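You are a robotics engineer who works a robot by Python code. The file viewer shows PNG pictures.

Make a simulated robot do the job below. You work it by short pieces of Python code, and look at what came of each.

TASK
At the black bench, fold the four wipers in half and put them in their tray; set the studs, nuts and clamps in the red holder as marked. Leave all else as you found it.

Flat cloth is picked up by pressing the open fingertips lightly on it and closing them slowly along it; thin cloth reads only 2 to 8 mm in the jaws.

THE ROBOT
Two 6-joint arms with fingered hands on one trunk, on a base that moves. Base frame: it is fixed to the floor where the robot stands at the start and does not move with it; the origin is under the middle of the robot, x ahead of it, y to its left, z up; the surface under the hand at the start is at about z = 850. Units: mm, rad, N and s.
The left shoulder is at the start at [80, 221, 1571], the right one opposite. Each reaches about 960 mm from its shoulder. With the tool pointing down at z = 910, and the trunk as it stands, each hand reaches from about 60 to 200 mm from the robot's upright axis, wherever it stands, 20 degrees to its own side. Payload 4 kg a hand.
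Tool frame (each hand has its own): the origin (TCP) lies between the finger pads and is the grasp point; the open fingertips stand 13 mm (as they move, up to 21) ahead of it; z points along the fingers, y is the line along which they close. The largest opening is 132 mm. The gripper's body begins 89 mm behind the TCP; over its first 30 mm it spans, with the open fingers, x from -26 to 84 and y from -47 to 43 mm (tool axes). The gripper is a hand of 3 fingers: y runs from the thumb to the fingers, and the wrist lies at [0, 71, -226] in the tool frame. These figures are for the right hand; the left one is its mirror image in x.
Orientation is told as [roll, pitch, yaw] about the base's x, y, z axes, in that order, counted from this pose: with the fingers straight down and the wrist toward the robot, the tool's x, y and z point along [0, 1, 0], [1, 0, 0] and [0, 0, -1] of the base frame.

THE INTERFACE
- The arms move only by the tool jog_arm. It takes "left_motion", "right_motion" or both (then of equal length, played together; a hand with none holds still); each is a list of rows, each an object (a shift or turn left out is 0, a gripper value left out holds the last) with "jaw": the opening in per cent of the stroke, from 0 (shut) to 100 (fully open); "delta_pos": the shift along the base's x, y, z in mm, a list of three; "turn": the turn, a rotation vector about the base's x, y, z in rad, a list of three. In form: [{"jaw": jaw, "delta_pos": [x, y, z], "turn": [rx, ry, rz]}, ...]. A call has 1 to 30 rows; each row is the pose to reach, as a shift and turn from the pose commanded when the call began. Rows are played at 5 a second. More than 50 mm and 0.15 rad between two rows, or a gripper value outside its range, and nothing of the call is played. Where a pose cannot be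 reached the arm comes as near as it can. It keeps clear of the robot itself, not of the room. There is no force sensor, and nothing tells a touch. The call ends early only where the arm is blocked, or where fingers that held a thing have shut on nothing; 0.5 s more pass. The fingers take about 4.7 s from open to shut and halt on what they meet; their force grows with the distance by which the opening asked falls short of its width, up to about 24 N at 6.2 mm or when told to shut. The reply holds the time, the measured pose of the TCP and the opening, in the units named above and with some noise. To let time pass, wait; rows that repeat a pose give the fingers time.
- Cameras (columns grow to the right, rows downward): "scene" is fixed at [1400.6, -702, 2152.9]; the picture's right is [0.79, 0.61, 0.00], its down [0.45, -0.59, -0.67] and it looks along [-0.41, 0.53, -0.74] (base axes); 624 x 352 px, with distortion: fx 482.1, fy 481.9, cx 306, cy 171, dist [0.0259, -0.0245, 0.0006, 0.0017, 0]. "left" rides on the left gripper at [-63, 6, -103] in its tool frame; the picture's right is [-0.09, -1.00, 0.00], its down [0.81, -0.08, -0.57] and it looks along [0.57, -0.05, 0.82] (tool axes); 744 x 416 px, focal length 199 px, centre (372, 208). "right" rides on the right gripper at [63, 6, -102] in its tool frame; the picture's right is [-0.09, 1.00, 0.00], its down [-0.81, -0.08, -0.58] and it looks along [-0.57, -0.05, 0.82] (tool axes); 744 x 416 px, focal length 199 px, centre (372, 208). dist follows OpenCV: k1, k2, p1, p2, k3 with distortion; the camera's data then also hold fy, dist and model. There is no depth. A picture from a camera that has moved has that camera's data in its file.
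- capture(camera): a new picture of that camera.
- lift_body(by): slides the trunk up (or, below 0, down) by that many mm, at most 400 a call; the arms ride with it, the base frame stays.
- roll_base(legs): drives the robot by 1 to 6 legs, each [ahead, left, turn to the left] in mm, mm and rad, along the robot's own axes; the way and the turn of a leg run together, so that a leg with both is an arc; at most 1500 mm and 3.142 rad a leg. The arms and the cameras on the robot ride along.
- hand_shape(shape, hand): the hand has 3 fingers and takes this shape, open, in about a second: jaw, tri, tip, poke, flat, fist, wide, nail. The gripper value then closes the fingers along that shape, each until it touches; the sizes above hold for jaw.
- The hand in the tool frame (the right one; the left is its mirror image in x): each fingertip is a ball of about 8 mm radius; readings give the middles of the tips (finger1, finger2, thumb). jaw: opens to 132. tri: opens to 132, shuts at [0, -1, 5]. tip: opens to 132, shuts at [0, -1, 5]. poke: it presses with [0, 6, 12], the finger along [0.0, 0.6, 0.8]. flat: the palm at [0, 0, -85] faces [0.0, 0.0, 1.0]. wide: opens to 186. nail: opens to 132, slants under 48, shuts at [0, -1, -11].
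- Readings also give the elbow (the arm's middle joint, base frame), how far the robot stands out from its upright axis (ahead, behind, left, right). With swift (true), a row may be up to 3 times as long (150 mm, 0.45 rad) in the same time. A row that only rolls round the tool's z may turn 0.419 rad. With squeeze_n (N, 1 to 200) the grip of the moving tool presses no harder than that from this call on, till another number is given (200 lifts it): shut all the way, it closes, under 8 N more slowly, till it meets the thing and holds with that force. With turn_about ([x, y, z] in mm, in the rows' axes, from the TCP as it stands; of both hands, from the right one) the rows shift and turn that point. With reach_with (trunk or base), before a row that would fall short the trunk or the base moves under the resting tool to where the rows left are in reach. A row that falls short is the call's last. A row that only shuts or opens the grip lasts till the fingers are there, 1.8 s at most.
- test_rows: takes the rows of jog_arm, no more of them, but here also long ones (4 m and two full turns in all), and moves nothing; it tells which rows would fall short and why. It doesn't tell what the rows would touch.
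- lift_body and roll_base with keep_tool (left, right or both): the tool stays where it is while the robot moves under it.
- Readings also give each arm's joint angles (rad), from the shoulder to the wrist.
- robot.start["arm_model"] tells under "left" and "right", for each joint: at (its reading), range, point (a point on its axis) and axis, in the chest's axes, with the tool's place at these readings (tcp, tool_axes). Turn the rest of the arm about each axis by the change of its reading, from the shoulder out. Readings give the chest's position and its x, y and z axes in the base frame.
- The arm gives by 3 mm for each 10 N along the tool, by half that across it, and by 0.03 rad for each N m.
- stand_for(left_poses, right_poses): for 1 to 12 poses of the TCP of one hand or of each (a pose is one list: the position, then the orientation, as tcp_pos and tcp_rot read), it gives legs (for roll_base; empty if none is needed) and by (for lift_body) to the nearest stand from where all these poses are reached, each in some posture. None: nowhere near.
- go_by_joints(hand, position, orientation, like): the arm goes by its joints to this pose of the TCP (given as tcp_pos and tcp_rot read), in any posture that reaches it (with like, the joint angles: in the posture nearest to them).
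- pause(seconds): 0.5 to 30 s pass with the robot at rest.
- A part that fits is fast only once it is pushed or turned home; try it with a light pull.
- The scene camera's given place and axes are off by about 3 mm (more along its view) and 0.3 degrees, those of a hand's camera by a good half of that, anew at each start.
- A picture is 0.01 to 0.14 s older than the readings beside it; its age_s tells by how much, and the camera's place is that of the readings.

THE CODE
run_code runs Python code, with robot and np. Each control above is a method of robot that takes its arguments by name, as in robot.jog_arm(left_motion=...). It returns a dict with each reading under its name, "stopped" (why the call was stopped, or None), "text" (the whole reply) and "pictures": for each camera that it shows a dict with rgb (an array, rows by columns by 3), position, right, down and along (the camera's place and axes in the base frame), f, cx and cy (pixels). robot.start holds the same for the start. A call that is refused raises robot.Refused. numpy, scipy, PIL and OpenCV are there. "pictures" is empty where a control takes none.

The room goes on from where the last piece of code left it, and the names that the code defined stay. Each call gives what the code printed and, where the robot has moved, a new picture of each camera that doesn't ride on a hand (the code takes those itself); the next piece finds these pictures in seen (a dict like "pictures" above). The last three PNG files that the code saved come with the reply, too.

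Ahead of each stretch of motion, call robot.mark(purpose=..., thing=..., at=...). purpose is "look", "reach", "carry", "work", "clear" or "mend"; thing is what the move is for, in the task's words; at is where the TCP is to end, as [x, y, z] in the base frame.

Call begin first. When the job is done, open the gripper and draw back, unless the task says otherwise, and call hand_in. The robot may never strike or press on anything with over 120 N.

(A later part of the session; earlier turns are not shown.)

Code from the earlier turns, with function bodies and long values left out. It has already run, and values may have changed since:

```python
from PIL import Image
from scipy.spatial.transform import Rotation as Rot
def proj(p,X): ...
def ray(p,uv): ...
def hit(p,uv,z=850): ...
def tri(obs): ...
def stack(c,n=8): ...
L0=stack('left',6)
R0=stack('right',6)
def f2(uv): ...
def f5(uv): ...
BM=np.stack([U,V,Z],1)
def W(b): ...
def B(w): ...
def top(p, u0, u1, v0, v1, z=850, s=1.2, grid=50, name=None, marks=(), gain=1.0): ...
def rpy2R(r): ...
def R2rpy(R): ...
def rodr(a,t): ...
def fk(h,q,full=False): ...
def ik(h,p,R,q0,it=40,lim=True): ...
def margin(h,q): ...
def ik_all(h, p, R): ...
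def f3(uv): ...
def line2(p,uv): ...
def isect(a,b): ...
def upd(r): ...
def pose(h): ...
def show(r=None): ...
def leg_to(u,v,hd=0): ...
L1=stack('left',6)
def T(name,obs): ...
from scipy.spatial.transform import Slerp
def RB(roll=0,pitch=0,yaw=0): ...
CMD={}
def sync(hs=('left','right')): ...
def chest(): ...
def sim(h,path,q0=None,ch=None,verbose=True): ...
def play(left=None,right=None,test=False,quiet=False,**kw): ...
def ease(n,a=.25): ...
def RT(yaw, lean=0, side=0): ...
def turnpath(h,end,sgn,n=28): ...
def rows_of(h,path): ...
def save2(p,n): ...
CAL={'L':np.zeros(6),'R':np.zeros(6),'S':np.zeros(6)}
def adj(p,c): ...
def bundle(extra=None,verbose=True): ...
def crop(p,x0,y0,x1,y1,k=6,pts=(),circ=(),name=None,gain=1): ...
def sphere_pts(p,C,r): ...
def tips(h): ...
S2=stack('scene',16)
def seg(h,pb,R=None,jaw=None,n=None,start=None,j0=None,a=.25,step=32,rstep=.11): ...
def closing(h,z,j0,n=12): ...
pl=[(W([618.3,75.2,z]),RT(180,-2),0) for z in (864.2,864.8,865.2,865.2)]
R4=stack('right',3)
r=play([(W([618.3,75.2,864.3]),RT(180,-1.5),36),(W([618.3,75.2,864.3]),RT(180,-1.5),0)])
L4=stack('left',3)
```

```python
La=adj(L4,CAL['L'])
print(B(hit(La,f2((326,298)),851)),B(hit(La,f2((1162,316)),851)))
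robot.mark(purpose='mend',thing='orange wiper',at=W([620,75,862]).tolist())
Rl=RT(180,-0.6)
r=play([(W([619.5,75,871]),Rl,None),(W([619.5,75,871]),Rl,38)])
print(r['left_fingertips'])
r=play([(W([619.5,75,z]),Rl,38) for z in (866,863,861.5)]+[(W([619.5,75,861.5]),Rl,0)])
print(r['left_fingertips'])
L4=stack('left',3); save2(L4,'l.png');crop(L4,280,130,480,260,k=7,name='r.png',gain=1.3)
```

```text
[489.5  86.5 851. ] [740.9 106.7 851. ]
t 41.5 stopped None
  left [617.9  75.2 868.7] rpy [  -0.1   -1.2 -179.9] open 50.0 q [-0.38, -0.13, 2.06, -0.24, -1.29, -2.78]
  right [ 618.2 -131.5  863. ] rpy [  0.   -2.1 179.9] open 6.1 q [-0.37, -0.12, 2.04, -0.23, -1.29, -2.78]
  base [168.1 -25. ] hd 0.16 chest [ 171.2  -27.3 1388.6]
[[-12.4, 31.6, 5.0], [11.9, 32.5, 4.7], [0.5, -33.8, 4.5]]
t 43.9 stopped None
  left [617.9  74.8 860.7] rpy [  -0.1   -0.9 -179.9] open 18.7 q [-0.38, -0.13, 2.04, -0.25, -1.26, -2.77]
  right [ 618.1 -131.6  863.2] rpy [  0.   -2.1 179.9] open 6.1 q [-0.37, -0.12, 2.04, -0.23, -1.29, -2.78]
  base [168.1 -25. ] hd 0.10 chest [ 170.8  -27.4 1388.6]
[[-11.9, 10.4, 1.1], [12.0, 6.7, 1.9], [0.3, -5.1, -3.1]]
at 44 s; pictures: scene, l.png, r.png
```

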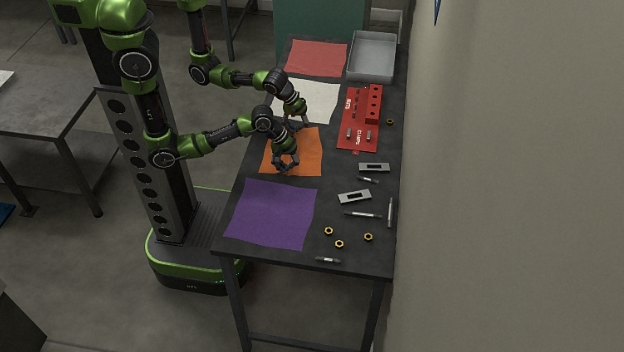

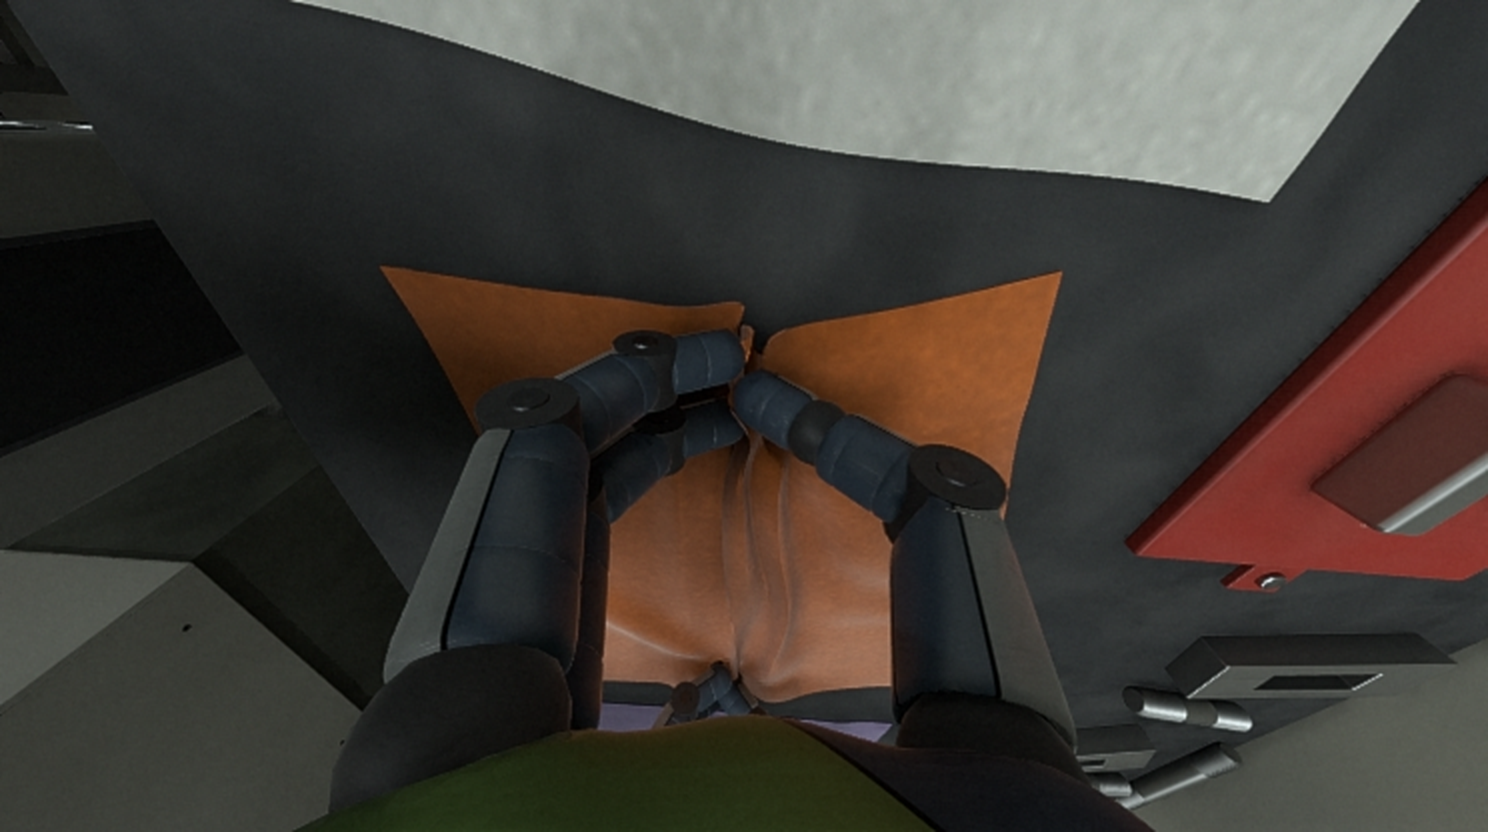

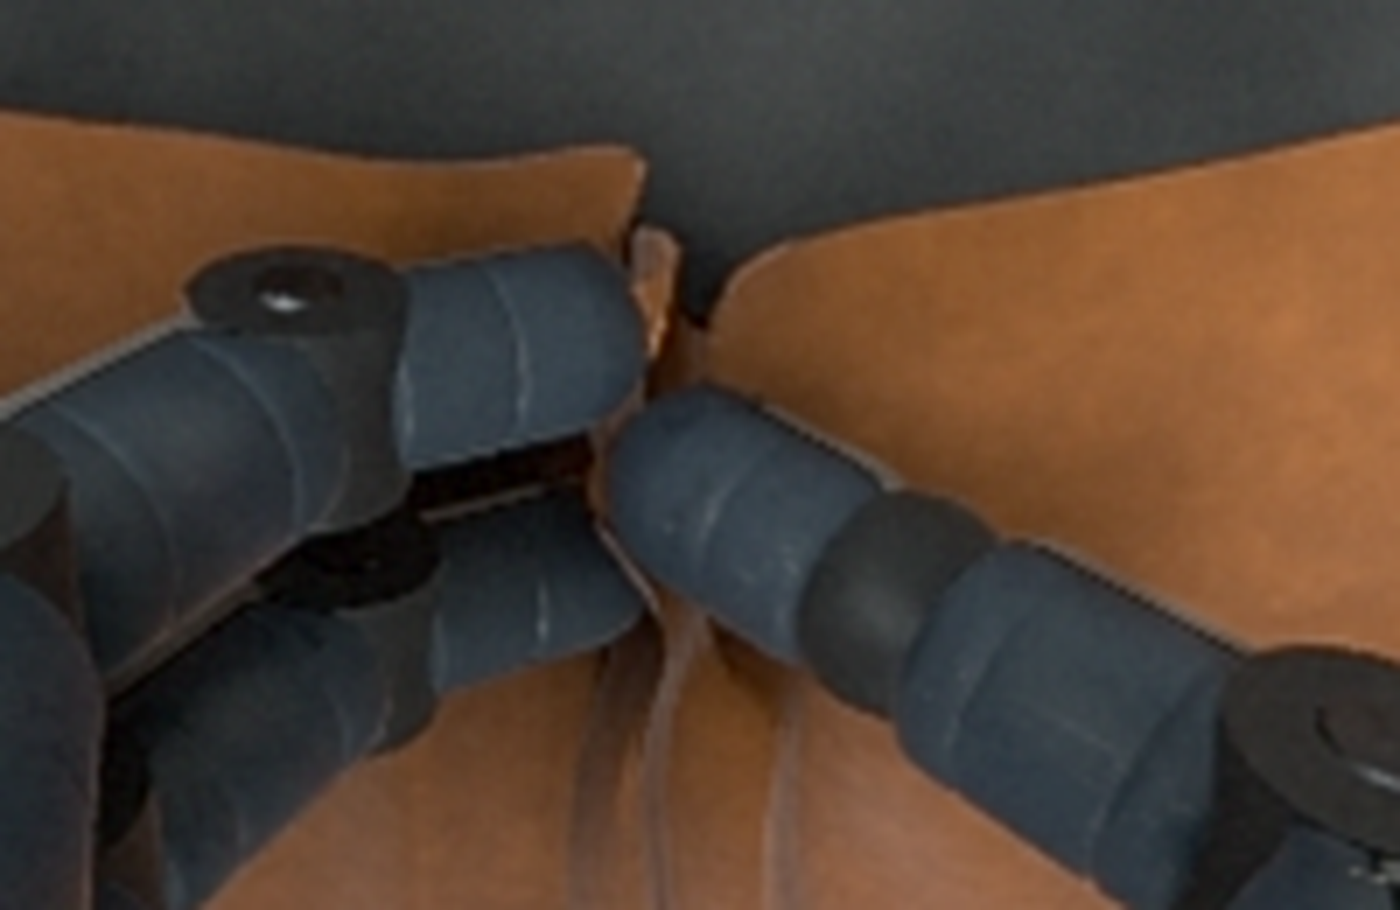

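```python
robot.mark(purpose='work',thing='orange wiper',at=W([618,-131,1010]).tolist())
CMD['left']=(CMD['left'][0]+[0,0,-2],CMD['left'][1])
r=play(seg('left',[618,74,905],RT(180),n=6),seg('right',[618,-131,905],RT(180),n=6))
print(r['left_fingertips'],r['right_fingertips'])
L4=stack('left',3);R4=stack('right',3); save2(L4,'l.png');save2(R4,'r.png')
```

```text
t 46.0 stopped None
  left [616.9  73.8 905.1] rpy [  -0.2   -0.5 -179.9] open 7.5 q [-0.39, -0.11, 2.14, -0.25, -1.39, -2.79]
  right [ 617.1 -130.5  905.2] rpy [  0.   -0.2 179.9] open 6.1 q [-0.38, -0.11, 2.15, -0.24, -1.38, -2.8]
  base [168.1 -25. ] hd 0.16 chest [ 171.4  -27.3 1388.6]
[[-12.2, 6.4, 3.3], [11.7, 5.0, 2.5], [-0.6, -5.2, 0.0]] [[13.3, 0.1, 2.0], [-11.4, -2.8, 1.9], [0.2, -11.7, 1.2]]
at 46 s; pictures: scene, l.png, r.png
```

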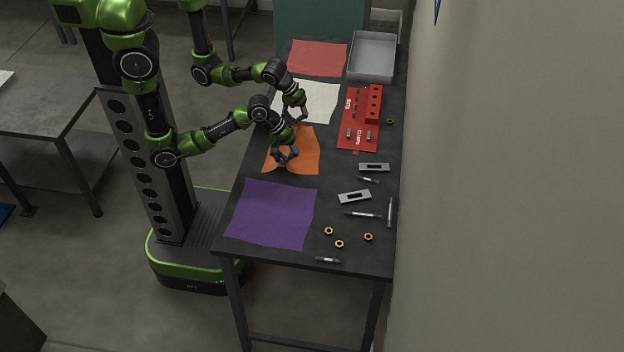

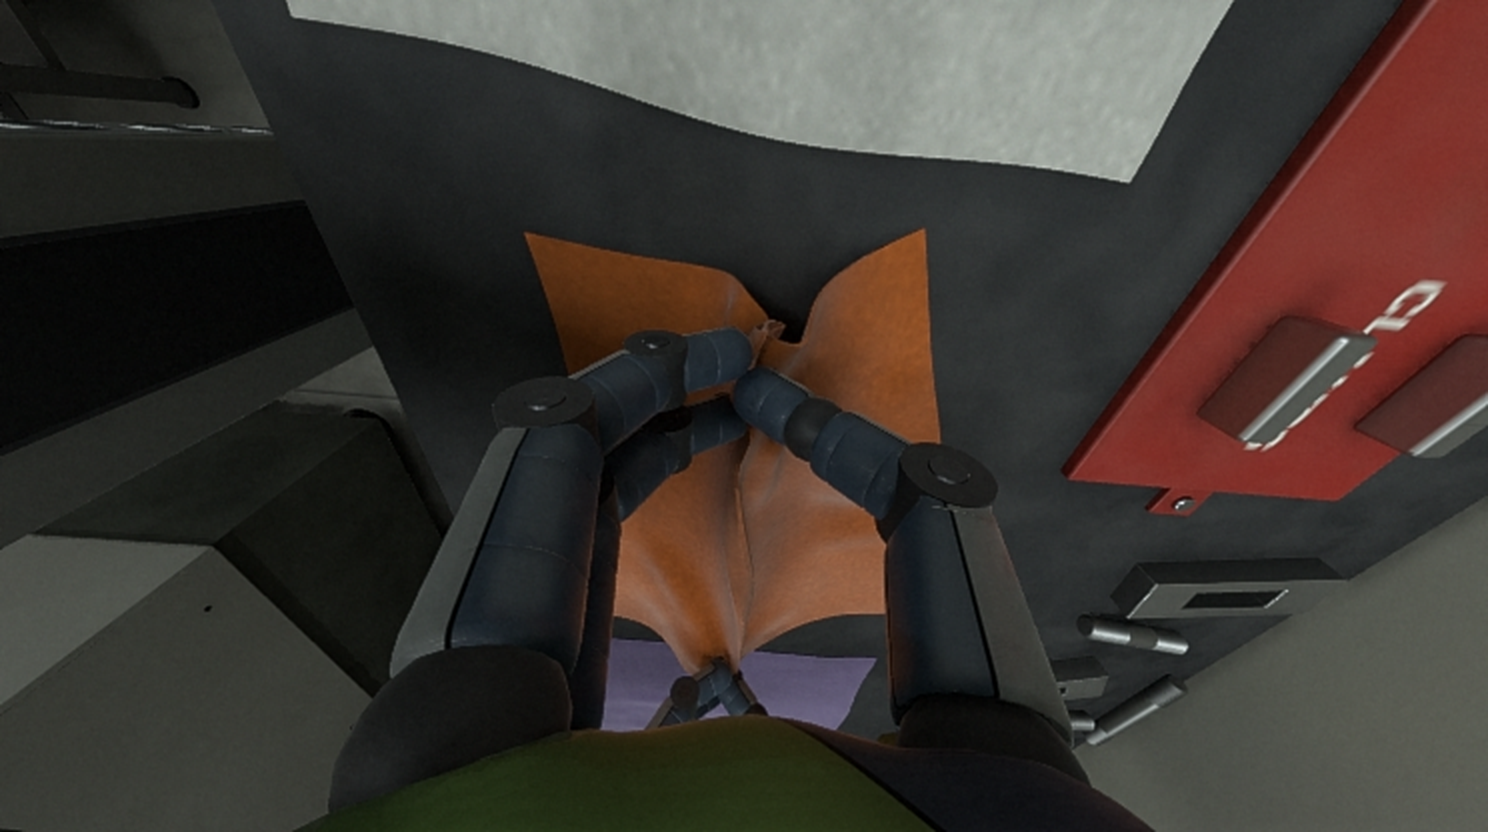

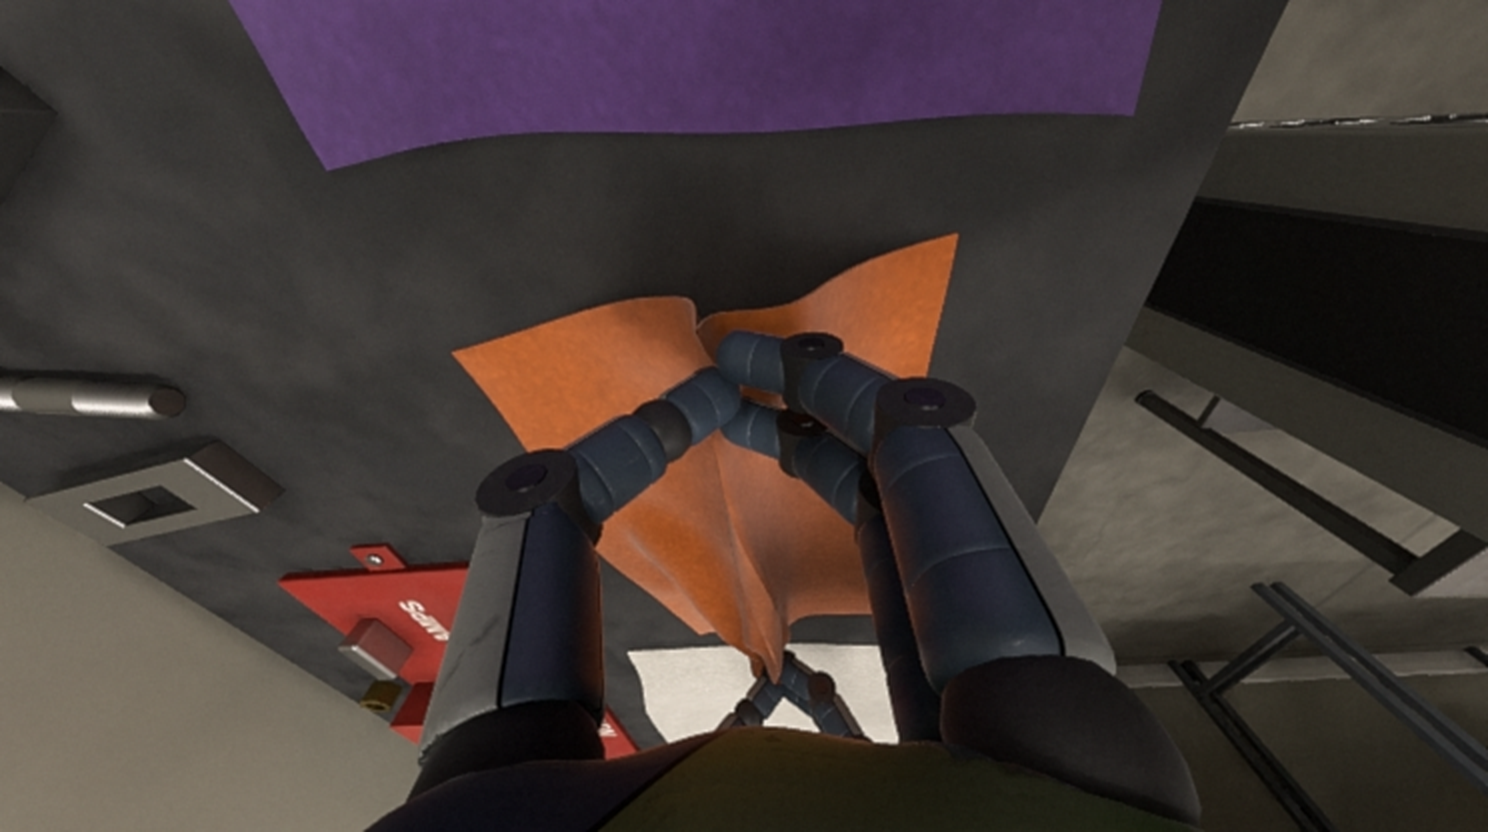

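```python
robot.mark(purpose='work',thing='orange wiper',at=W([618,-131,1015]).tolist())
r=play(seg('left',[618,74,1015],RT(180),n=8),seg('right',[618,-131,1015],RT(180),n=8))
L4=stack('left',3);R4=stack('right',3); save2(L4,'l.png');save2(R4,'r.png')
S=stack('scene',6); crop(S,230,60,370,200,k=7,name='s.png')
```

```text
t 48.2 stopped None
  left [ 616.7   74.2 1015.2] rpy [  -0.2   -0.5 -179.9] open 7.1 q [-0.38, 0.06, 2.34, -0.25, -1.74, -2.88]
  right [ 617.1 -130.9 1015.1] rpy [   0.1   -0.1 -180. ] open 6.1 q [-0.38, 0.05, 2.34, -0.24, -1.73, -2.88]
  base [168.1 -25. ] hd 0.16 chest [ 171.9  -27.3 1388.6]
at 50 s; pictures: scene, l.png, r.png, s.png
```

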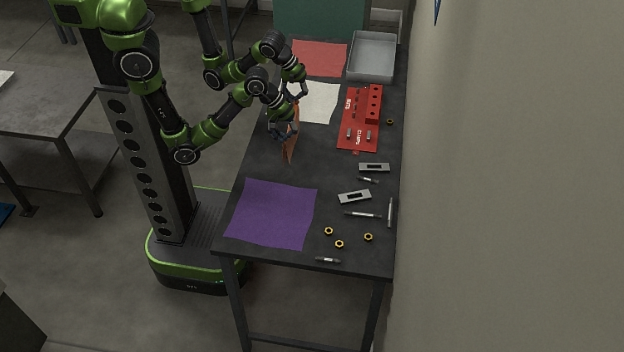

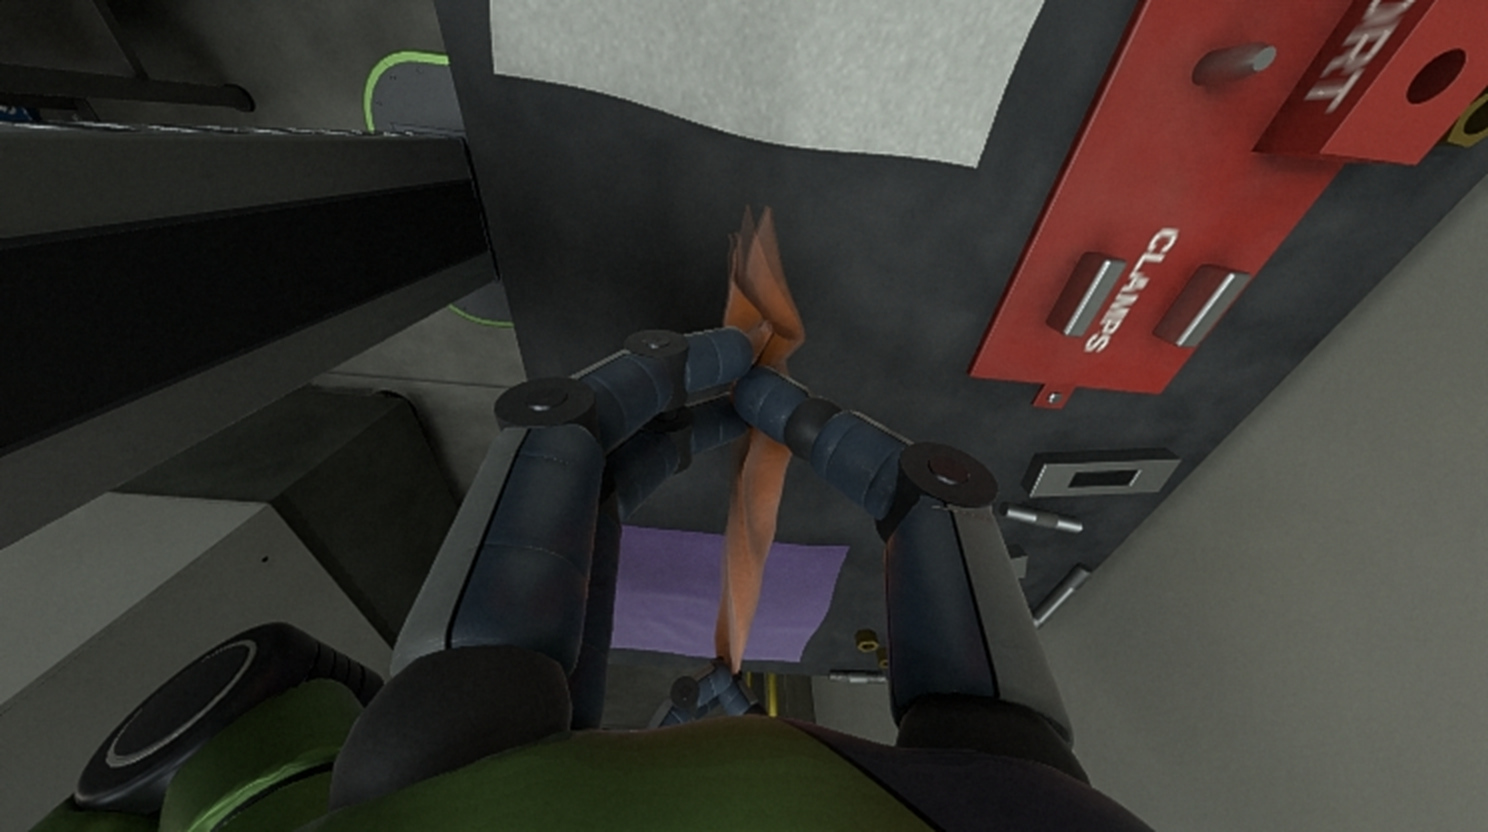

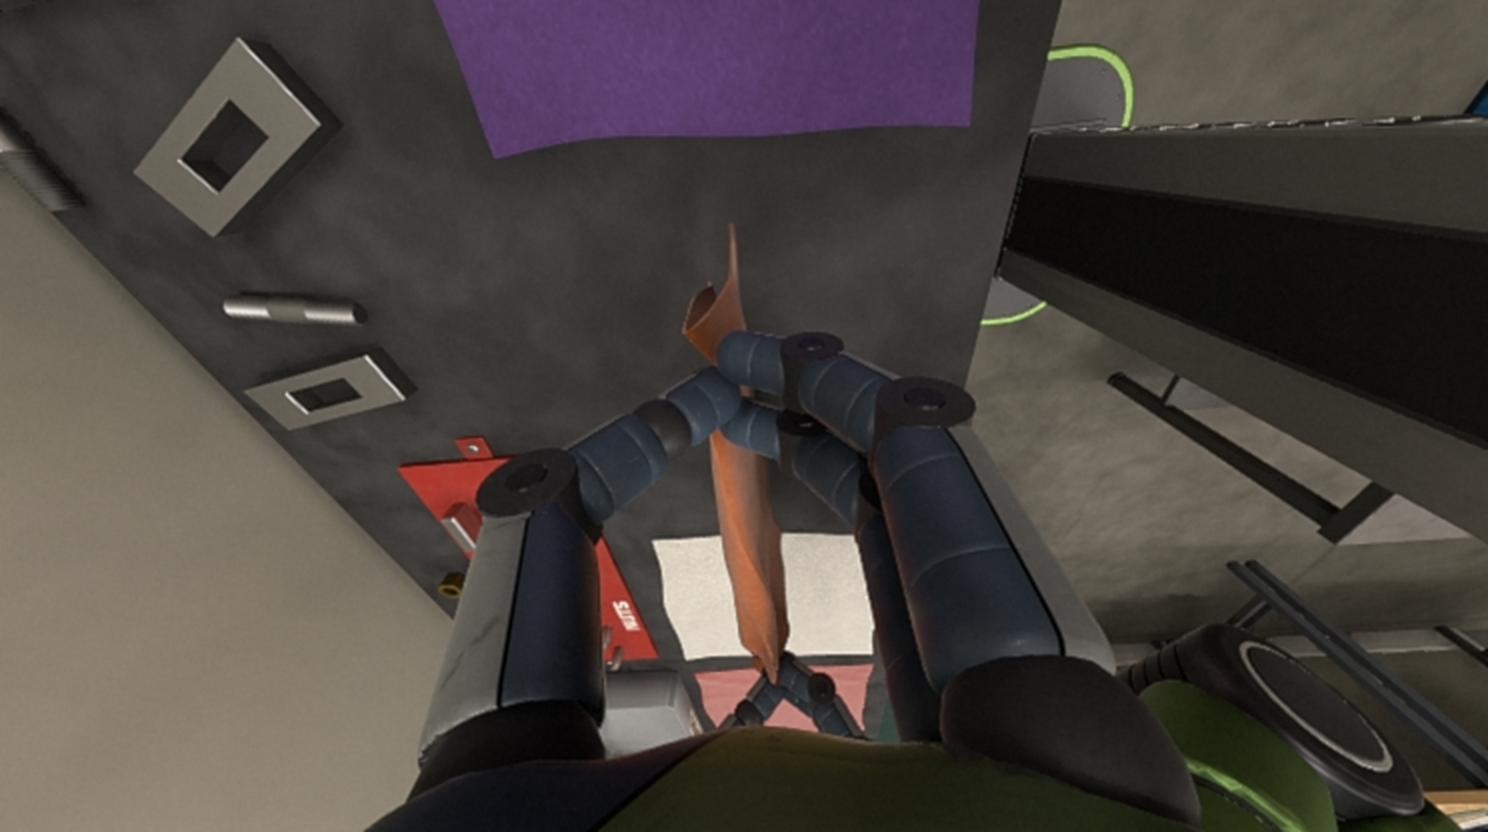

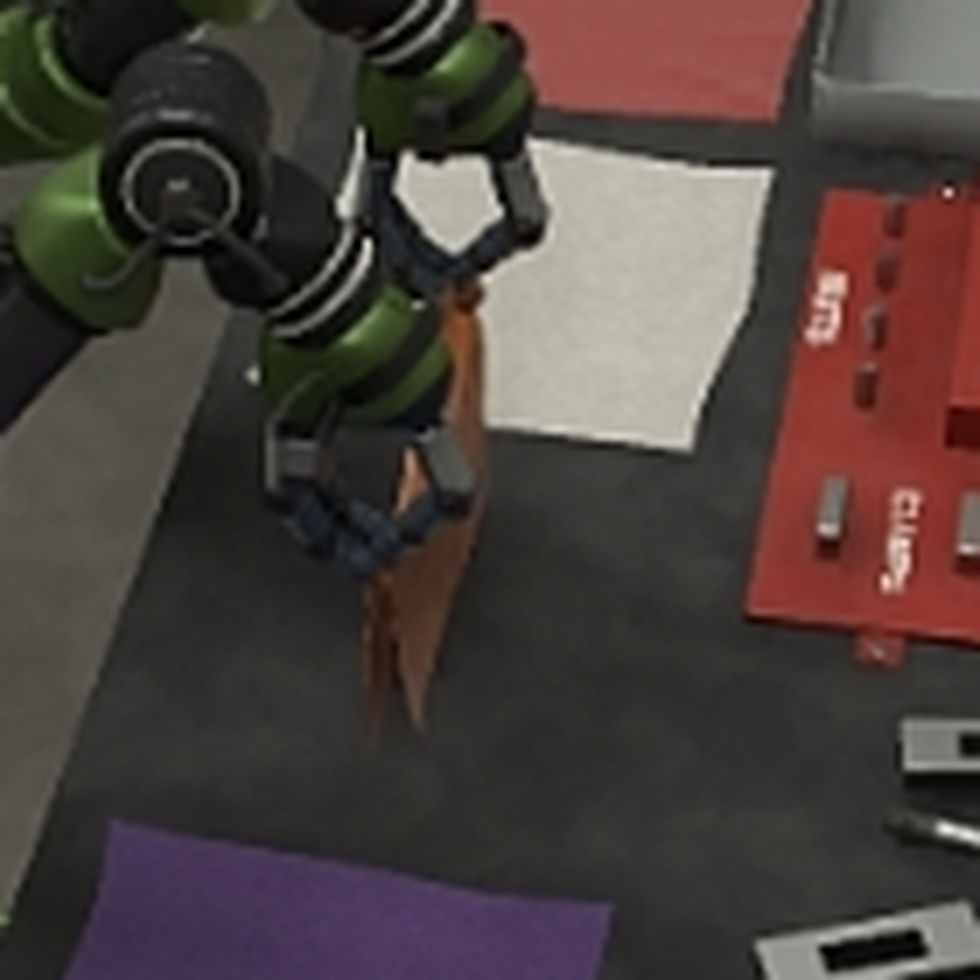

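```python
Sa=adj(S,CAL['S']);Ra=adj(R4,CAL['R']);La=adj(L4,CAL['L'])
def fc(uv,x0,y0,k): return np.array([x0+uv[0]/k-.5,y0+uv[1]/k-.5])
T('far flap',[(Sa,fc((422,738),230,60,7)),(Ra,f2((710,285)))])
T('near flap',[(Sa,fc((375,750),230,60,7)),(Ra,f2((731,222)))])
print('cab',isect(line2(Sa,(272.4,2.4)),line2(Ra,f2((882,720)))),isect(line2(adj(L0,CAL['L']),(561.2,329.5)),line2(Ra,f2((882,720)))))
print('base ring',B(hit(La,f2((420,57)),285)),B(hit(Ra,f2((1080,50)),285)))
R0a=adj(R0,CAL['R']); print([hit(R0a,f2(uv),z) for uv,z in [((440,300),285),((560,220),285),((597,200),60)]])
def curve(h,pts,n,Rs=None,jaws=None,a=.2,start=None):
    # smooth path through bench-frame waypoints (corner-rounded); Rs/jaws per waypoint
    p0,R_=start or CMD[h]; Pn=np.array([B(p0)]+[np.array(p,float) for p in pts])
    d=np.r_[0,np.cumsum(np.maximum(np.linalg.norm(np.diff(Pn,axis=0),axis=1),1e-3))]
    from scipy.interpolate import PchipInterpolator
    f=PchipInterpolator(d,Pn); ss=ease(n,a)*d[-1]; ss[-1]=d[-1]
    Rl=[R_]+list(Rs) if Rs is not None else [R_]*len(d)
    sl=Slerp(d,Rot.from_matrix(np.array(Rl)))
    return [(W(f(s)),sl(s).as_matrix(),None if jaws is None else float(np.interp(s,d,jaws))) for s in ss]
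for vb in (490,500):
    ch=(W([171.5,vb-2.3,1388.6]),BM.copy()); dv=vb+25
    for h,v0,v1,y1 in (('left',74,692,-171),('right',-131,487,180)):
        pth=curve(h,[[760,v1,1000],[810,v1,975],[910,v1,880]],20,Rs=[RT(y1)]*3,start=(W([617,v0+dv,1015]),RT(180)))
        sim(h,pth,ch=ch)
```

```text
far flap [ 638.4 -123.5  872.4] [[0.2, -0.1], [0.4, -0.3]]
near flap [ 621.5 -160.6  899.5] [[-0.2, 0.0], [-0.5, 0.3]]
cab [567.3  37.6] [487.8 459.7]
base ring [ 84.9 196.3 285. ] [  81.7 -257.6  285. ]
[array([ -40.8, -218.4,  285. ]), array([ 246.3, -102.1,  285. ]), array([243.9, -94.6,  60. ])]
left err 0.0000 maxstep 0.11 margins [1.51, 1.22, 0.25, 2.63, 0.29, 0.01] end [-0.04, 0.62, 1.05, -0.15, -0.99, -2.9] min|j6| 0.99
right err 0.0000 maxstep 0.12 margins [1.38, 1.23, 0.26, 2.56, 0.29, 0.13] end [-0.36, 0.78, 0.76, -0.29, -0.9, -2.68] min|j6| 0.90
left err 0.0000 maxstep 0.11 margins [1.51, 1.22, 0.25, 2.63, 0.29, 0.02] end [-0.06, 0.62, 1.05, -0.17, -0.99, -2.88] min|j6| 0.99
right err 0.0000 maxstep 0.12 margins [1.4, 1.23, 0.26, 2.57, 0.29, 0.13] end [-0.34, 0.77, 0.8, -0.28, -0.91, -2.7] min|j6| 0.91
at 50 s; pictures: none, as the robot has not moved
```

```python
def intool(h,p,uv,x):
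    t,R=pose(h); o=R.T@(p['position']-t); d=R.T@ray(p,uv); return o+d*(x-o[0])/d[0]
for n,uv,x in [('thumb knuckle',(525,478),11),('thumb dip',(662,428),4),('f knuckle',(925,398),23),('f dip',(813,345),20),('th outer',(476,500),11),('f outer',(975,405),23)]:
    print(n,intool('right',Ra,f2(uv),x))
robot.mark(purpose='carry',thing='orange wiper',at=W([920,487,895]).tolist())
r=upd(robot.roll_base(legs=[leg_to(170,500)])); show(); sync()
L5=stack('left',3);R5=stack('right',3); save2(L5,'l.png');save2(R5,'r.png')
```

```text
thumb knuckle [ 11.  -43.6 -43. ]
thumb dip [  4.  -20.9 -19.5]
f knuckle [ 23.   34.2 -43. ]
f dip [ 20.   19.  -11.6]
th outer [ 11.  -50.9 -48.4]
f outer [ 23.   41.3 -46.2]
t 53.2 stopped None
  left [ 620.8  595.3 1015.1] rpy [   0.    0. -180.] open 7.1 q [-0.38, 0.05, 2.34, -0.25, -1.73, -2.88]
  right [ 620.5  390.4 1014.9] rpy [  0.   -0.1 179.8] open 6.1 q [-0.38, 0.05, 2.34, -0.24, -1.73, -2.88]
  base [175.1 497.4] hd -0.18 chest [ 175.6  495.1 1388.6]
at 54 s; pictures: scene, l.png, r.png
```

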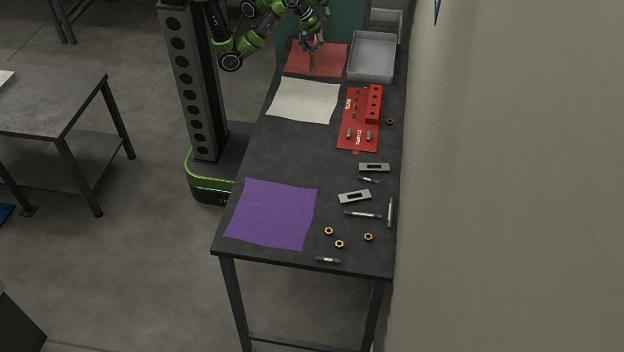

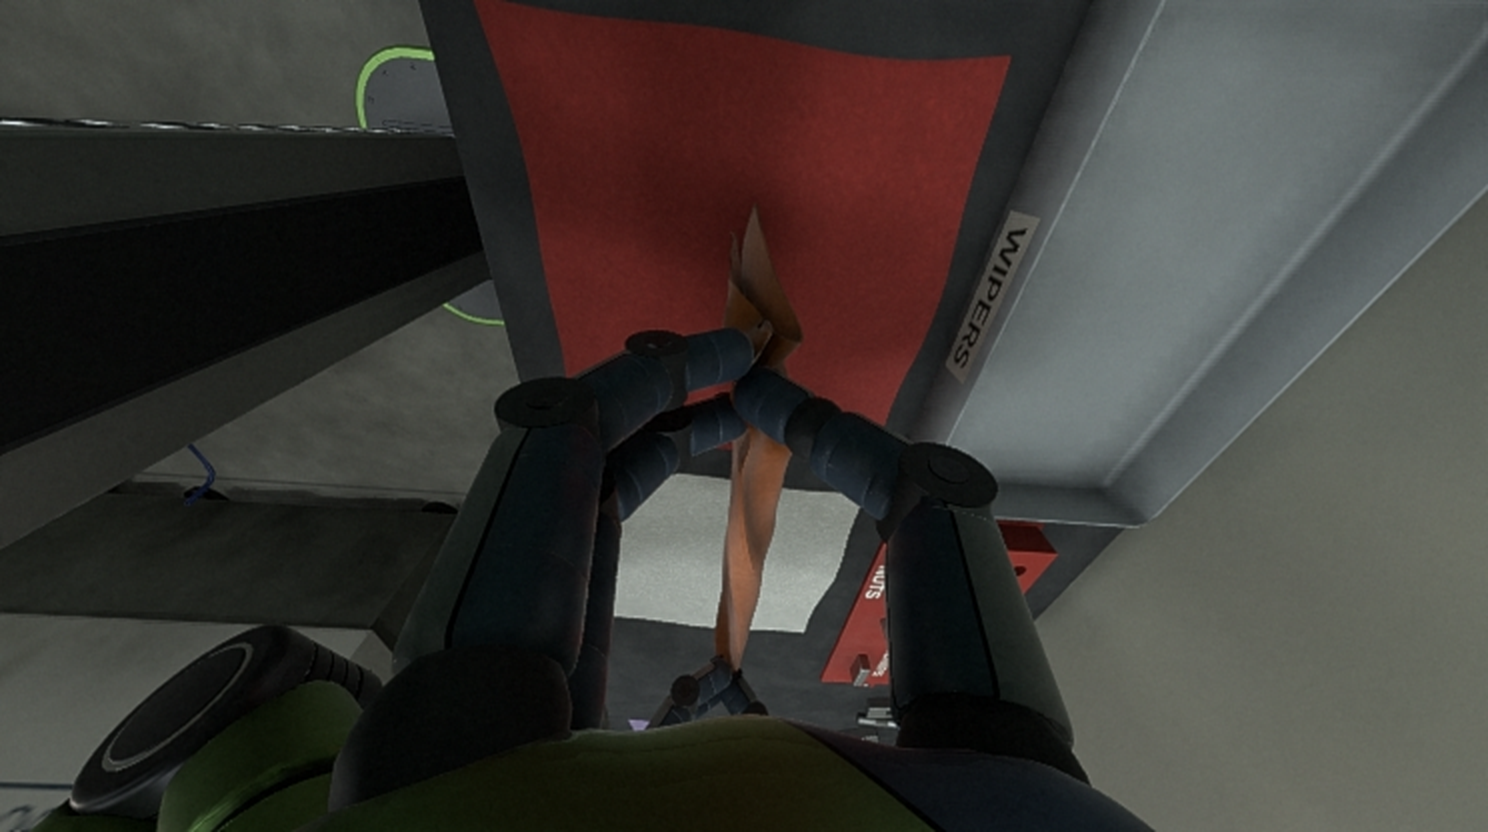

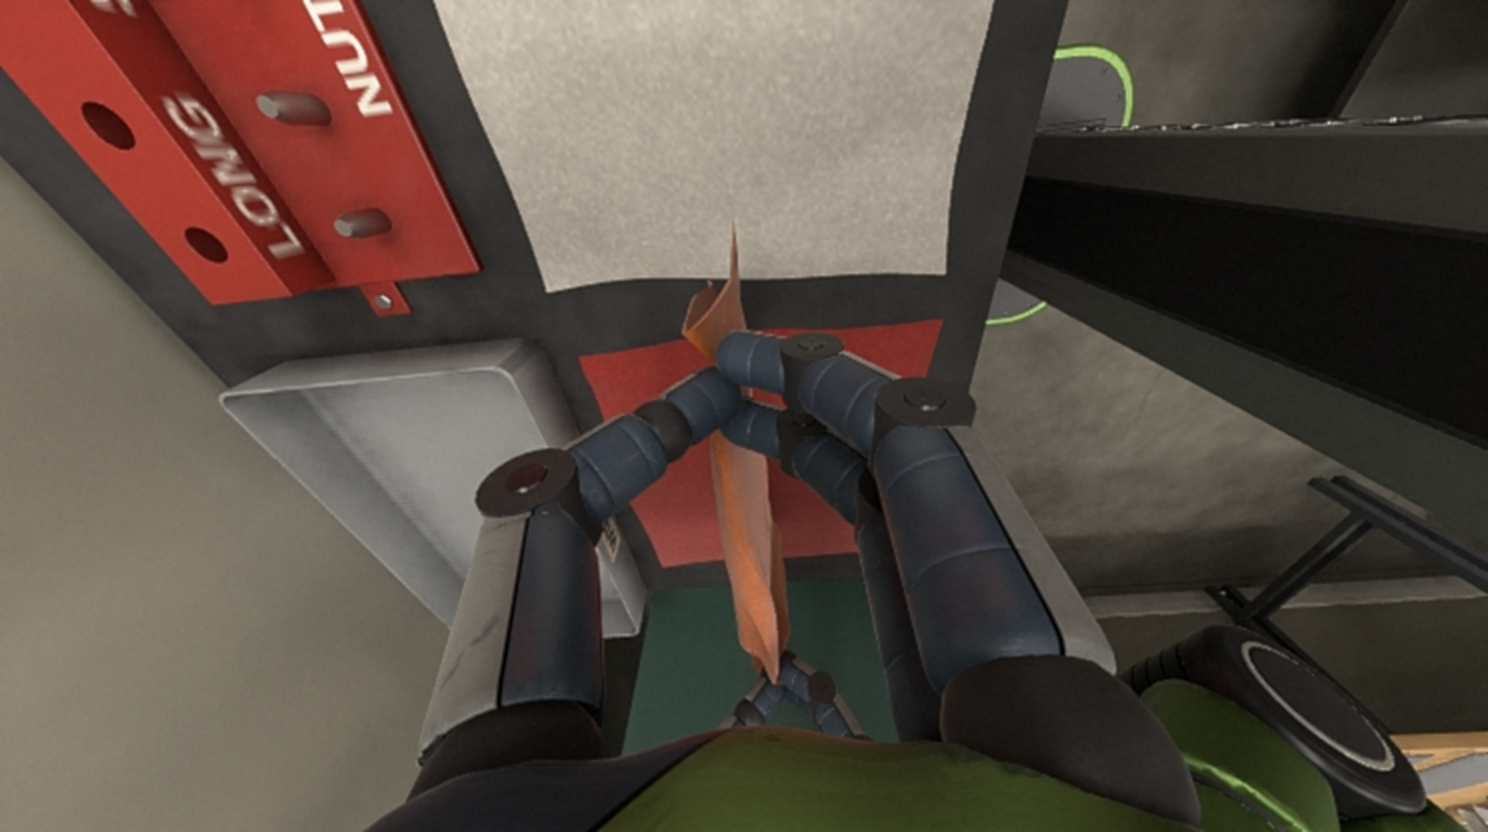

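```python
La=adj(L5,CAL['L']);Ra=adj(R5,CAL['R']);L1a=adj(L1,CAL['L'])
T('rim BR',[(La,f2((1143,526))),(Ra,f2((222,398))),(L1a,f2((343,483)))])
T('rim FR',[(Ra,f2((508,369))),(L1a,f2((695,502)))])
T('rim FL',[(Ra,f2((637,636))),(L1a,f2((689,718)))])
print('cab back',isect(line2(L1a,(333.2,362)),line2(Ra,f2((630,715)))),isect(line2(adj(S2,CAL['S']),(362.8,14.3)),line2(Ra,f2((630,715)))))
print([B(hit(La,f2(uv),895)) for uv in [(1160,5),(950,440),(1480,197),(1170,510)]])
def laypaths(vl,vr,ue=926,ze=889,n=22):
    out=[]
    for h,v1,y1 in (('left',vl,-172),('right',vr,180)):
        out.append(curve(h,[[745,v1-4,1010],[800,v1,988],[870,v1,935],[ue,v1,ze]],n,Rs=[RT(y1)]*4))
    return out
pl,pr=laypaths(696,491)
sim('left',pl);sim('right',pr);t=play(pl,pr,test=True)
print(np.array([B(p[0]) for p in pl]))
```

```text
rim BR [965.8 431.  899.5] [[-0.2, -0.6], [-2.0, -1.0], [0.8, 1.1]]
rim FR [772.5 431.1 896.1] [[0.4, -0.6], [-0.5, 0.6]]
rim FL [771.8 754.2 900.1] [[0.4, -0.8], [-0.5, 0.9]]
cab back [800.4 862.1] [798.2 855.9]
[array([773.8, 718.7, 895. ]), array([776.3, 499. , 895. ]), array([976.5, 670.6, 895. ]), array([983.2, 445.5, 895. ])]
left err 0.0000 maxstep 0.10 margins [1.51, 1.21, 0.24, 2.63, 0.29, 0.01] end [-0.04, 0.66, 1.01, -0.14, -0.99, -2.92] min|j6| 0.99
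right err 0.0000 maxstep 0.12 margins [1.38, 1.23, 0.26, 2.56, 0.28, 0.12] end [-0.35, 0.83, 0.7, -0.29, -0.89, -2.69] min|j6| 0.89
every row is in reach
left fingertips at the last pose, as now bent (base frame): [[482.0, 1054.0, 886.0], [497.0, 1036.0, 886.0], [498.0, 1052.0, 889.0]]
right fingertips at the last pose, as now bent (base frame): [[596.0, 858.0, 887.0], [587.0, 880.0, 887.0], [600.0, 873.0, 888.0]]
[[ 624.4  600.6 1015.1]
 [ 631.4  610.1 1015.1]
 [ 641.8  623.4 1014.9]
 [ 655.8  639.4 1014.7]
 [ 671.2  654.4 1014.2]
 [ 687.2  667.3 1013.6]
 [ 703.5  677.8 1012.8]
 [ 720.2  685.7 1011.8]
 [ 737.3  690.7 1010.6]
 [ 754.9  693.2 1008.3]
 [ 773.8  694.9 1001.3]
 [ 792.7  695.9  991.9]
 [ 810.   696.   982.3]
 [ 826.3  696.   970.9]
 [ 842.1  696.   958.2]
 [ 857.6  696.   945.1]
 [ 873.2  696.   932.4]
 [ 888.9  696.   919.9]
 [ 903.4  696.   908. ]
 [ 914.4  696.   898.8]
 [ 922.   696.   892.4]
 [ 926.   696.   889. ]]
at 54 s; pictures: scene
```

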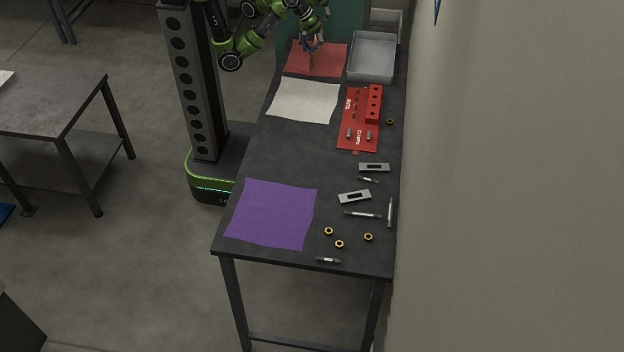

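```python
def laypaths(vl,vr,ue=926,ze=892,n=22):
    out=[]
    for h,v1,y1 in (('left',vl,-170),('right',vr,180)):
        out.append(curve(h,[[745,v1-4,1012],[800,v1,990],[870,v1,937],[ue,v1,ze]],n,Rs=[RT(y1)]*4))
    return out
pl,pr=laypaths(696,491)
robot.mark(purpose='carry',thing='orange wiper',at=W([926,491,892]).tolist())
r=play(pl,pr)
L6=stack('left',3);R6=stack('right',3); save2(L6,'l.png');save2(R6,'r.png')
S=stack('scene',6); crop(S,310,0,430,110,k=9,name='s.png')
```

```text
t 59.4 stopped None
  left [926.3 698.1 891.2] rpy [   0.1    0.2 -170. ] open 7.1 q [-0.05, 0.64, 1.07, -0.17, -1.02, -2.88]
  right [926.2 493.4 891.9] rpy [   0.     0.  -179.9] open 4.1 q [-0.35, 0.8, 0.79, -0.28, -0.93, -2.7]
  base [175.2 497.6] hd -0.18 chest [ 178.6  497.8 1388.6]
at 59 s; pictures: scene, l.png, r.png, s.png
```

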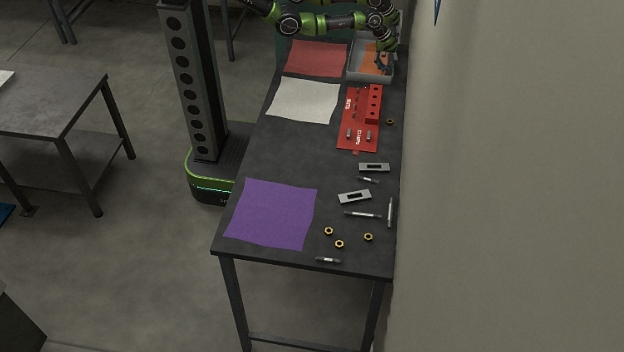

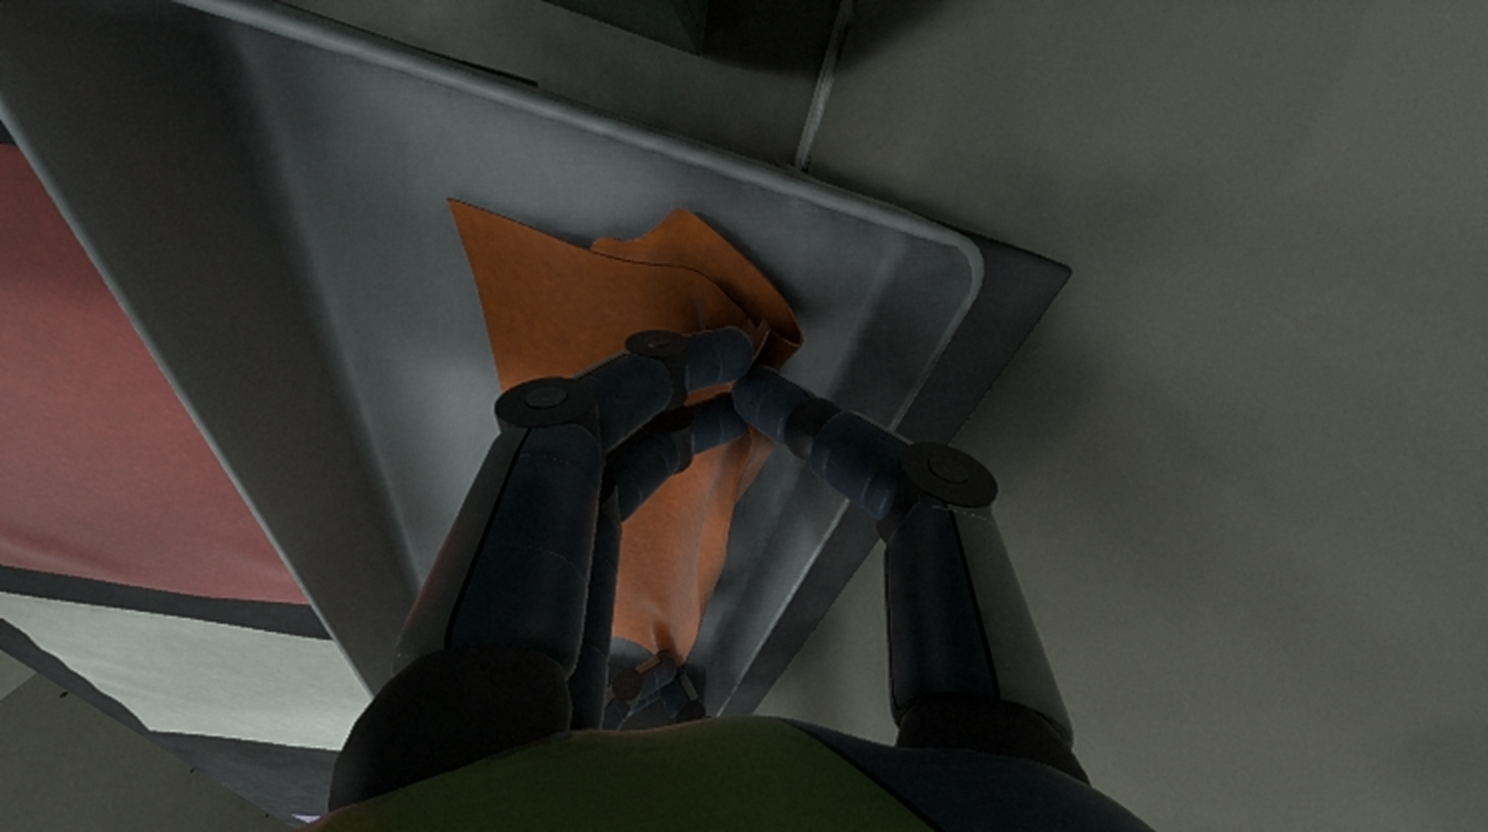

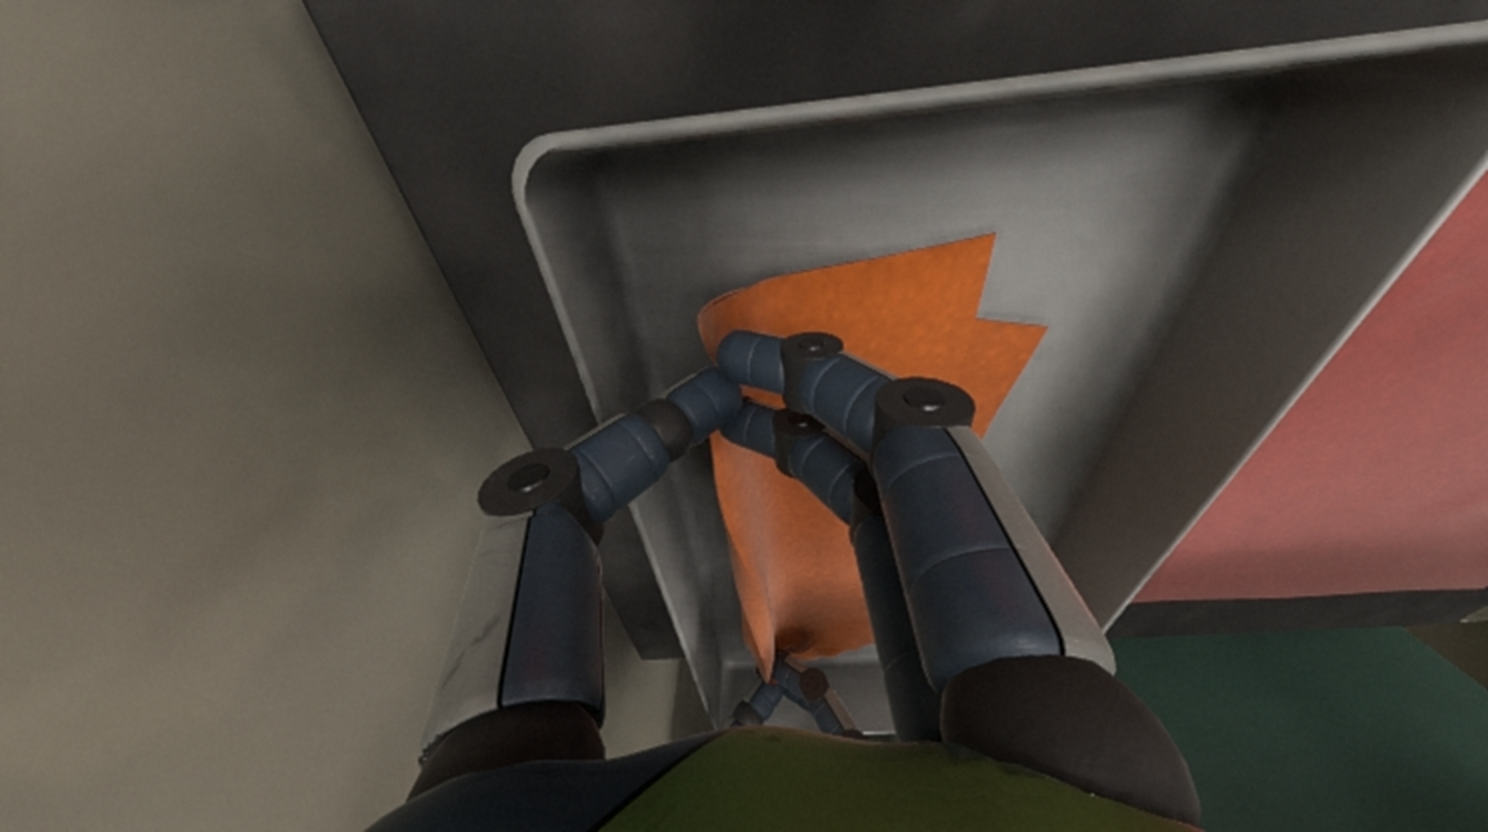

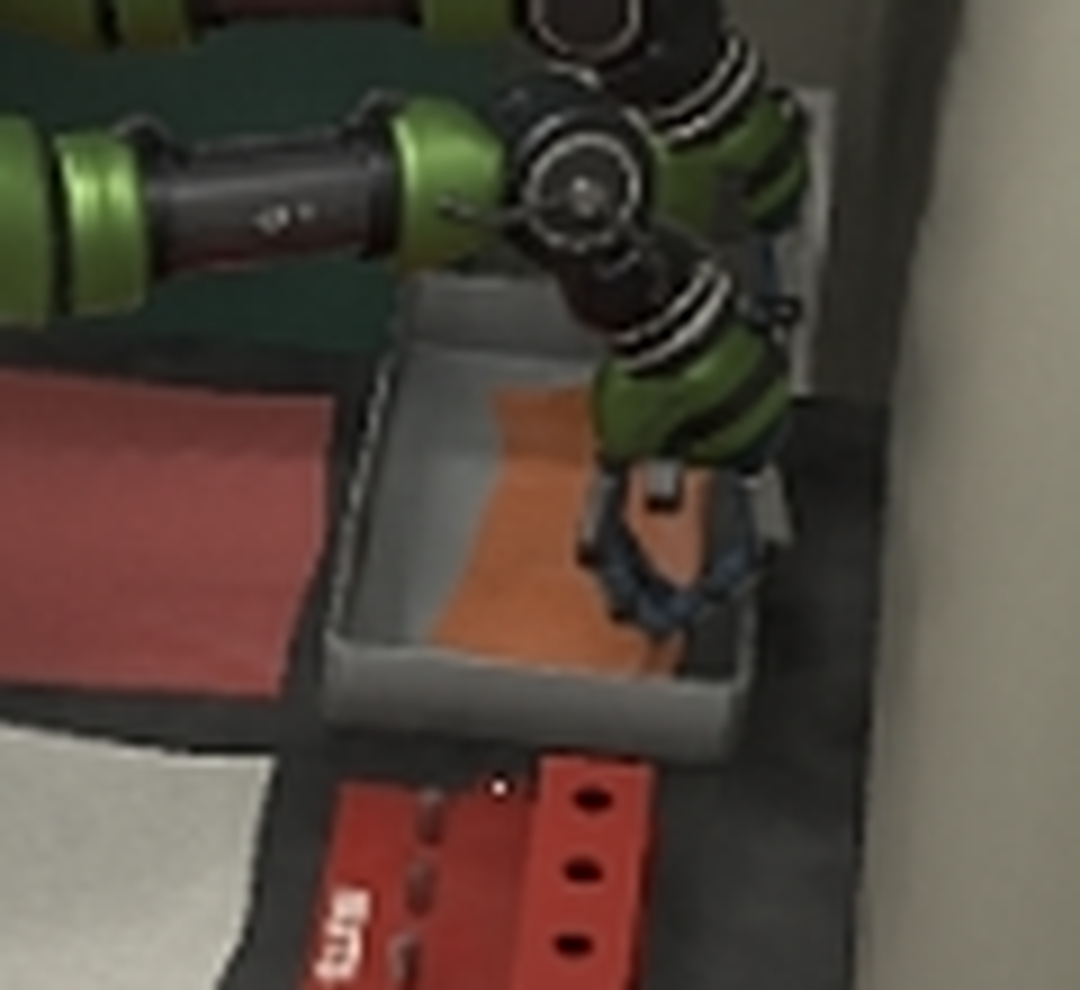

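```python
robot.mark(purpose='clear',thing='orange wiper',at=W([860,491,990]).tolist())
def release(h,pb,j=18,j2=38,n=8,R=None):
    p,R_=CMD[h]
    return [(p,R_,j)]+seg(h,pb,R,j2,n=n,j0=j)
r=play(release('left',[865,696,985]),release('right',[865,491,985]))
L7=stack('left',3);R7=stack('right',3);S=stack('scene',8)
def trayviews(L,R,S,z=855):
    ims=[top(adj(p,CAL[k]),760,980,420,770,z=z,s=2.2,gain=g) for p,k,g in((L,'L',1.4),(R,'R',1.1),(S,'S',1.2))]
    I=Image.new('RGB',(ims[0].width*2,ims[0].height*2))
    for i,m in enumerate(ims): I.paste(m,((i%2)*m.width,(i//2)*m.height))
    I.save('t.png')
trayviews(L7,R7,S); save2(L7,'l.png');save2(R7,'r.png')
```

```text
t 62.9 stopped None
  left [865.3 697.9 984.7] rpy [   0.1    0.1 -170. ] open 48.6 q [-0.06, 0.52, 1.55, -0.15, -1.38, -2.93]
  right [865.1 492.1 985.1] rpy [   0.1    0.  -179.8] open 47.9 q [-0.39, 0.63, 1.36, -0.25, -1.33, -2.79]
  base [175.2 497.6] hd -0.18 chest [ 177.8  497.7 1388.6]
at 63 s; pictures: scene, t.png, l.png, r.png
```

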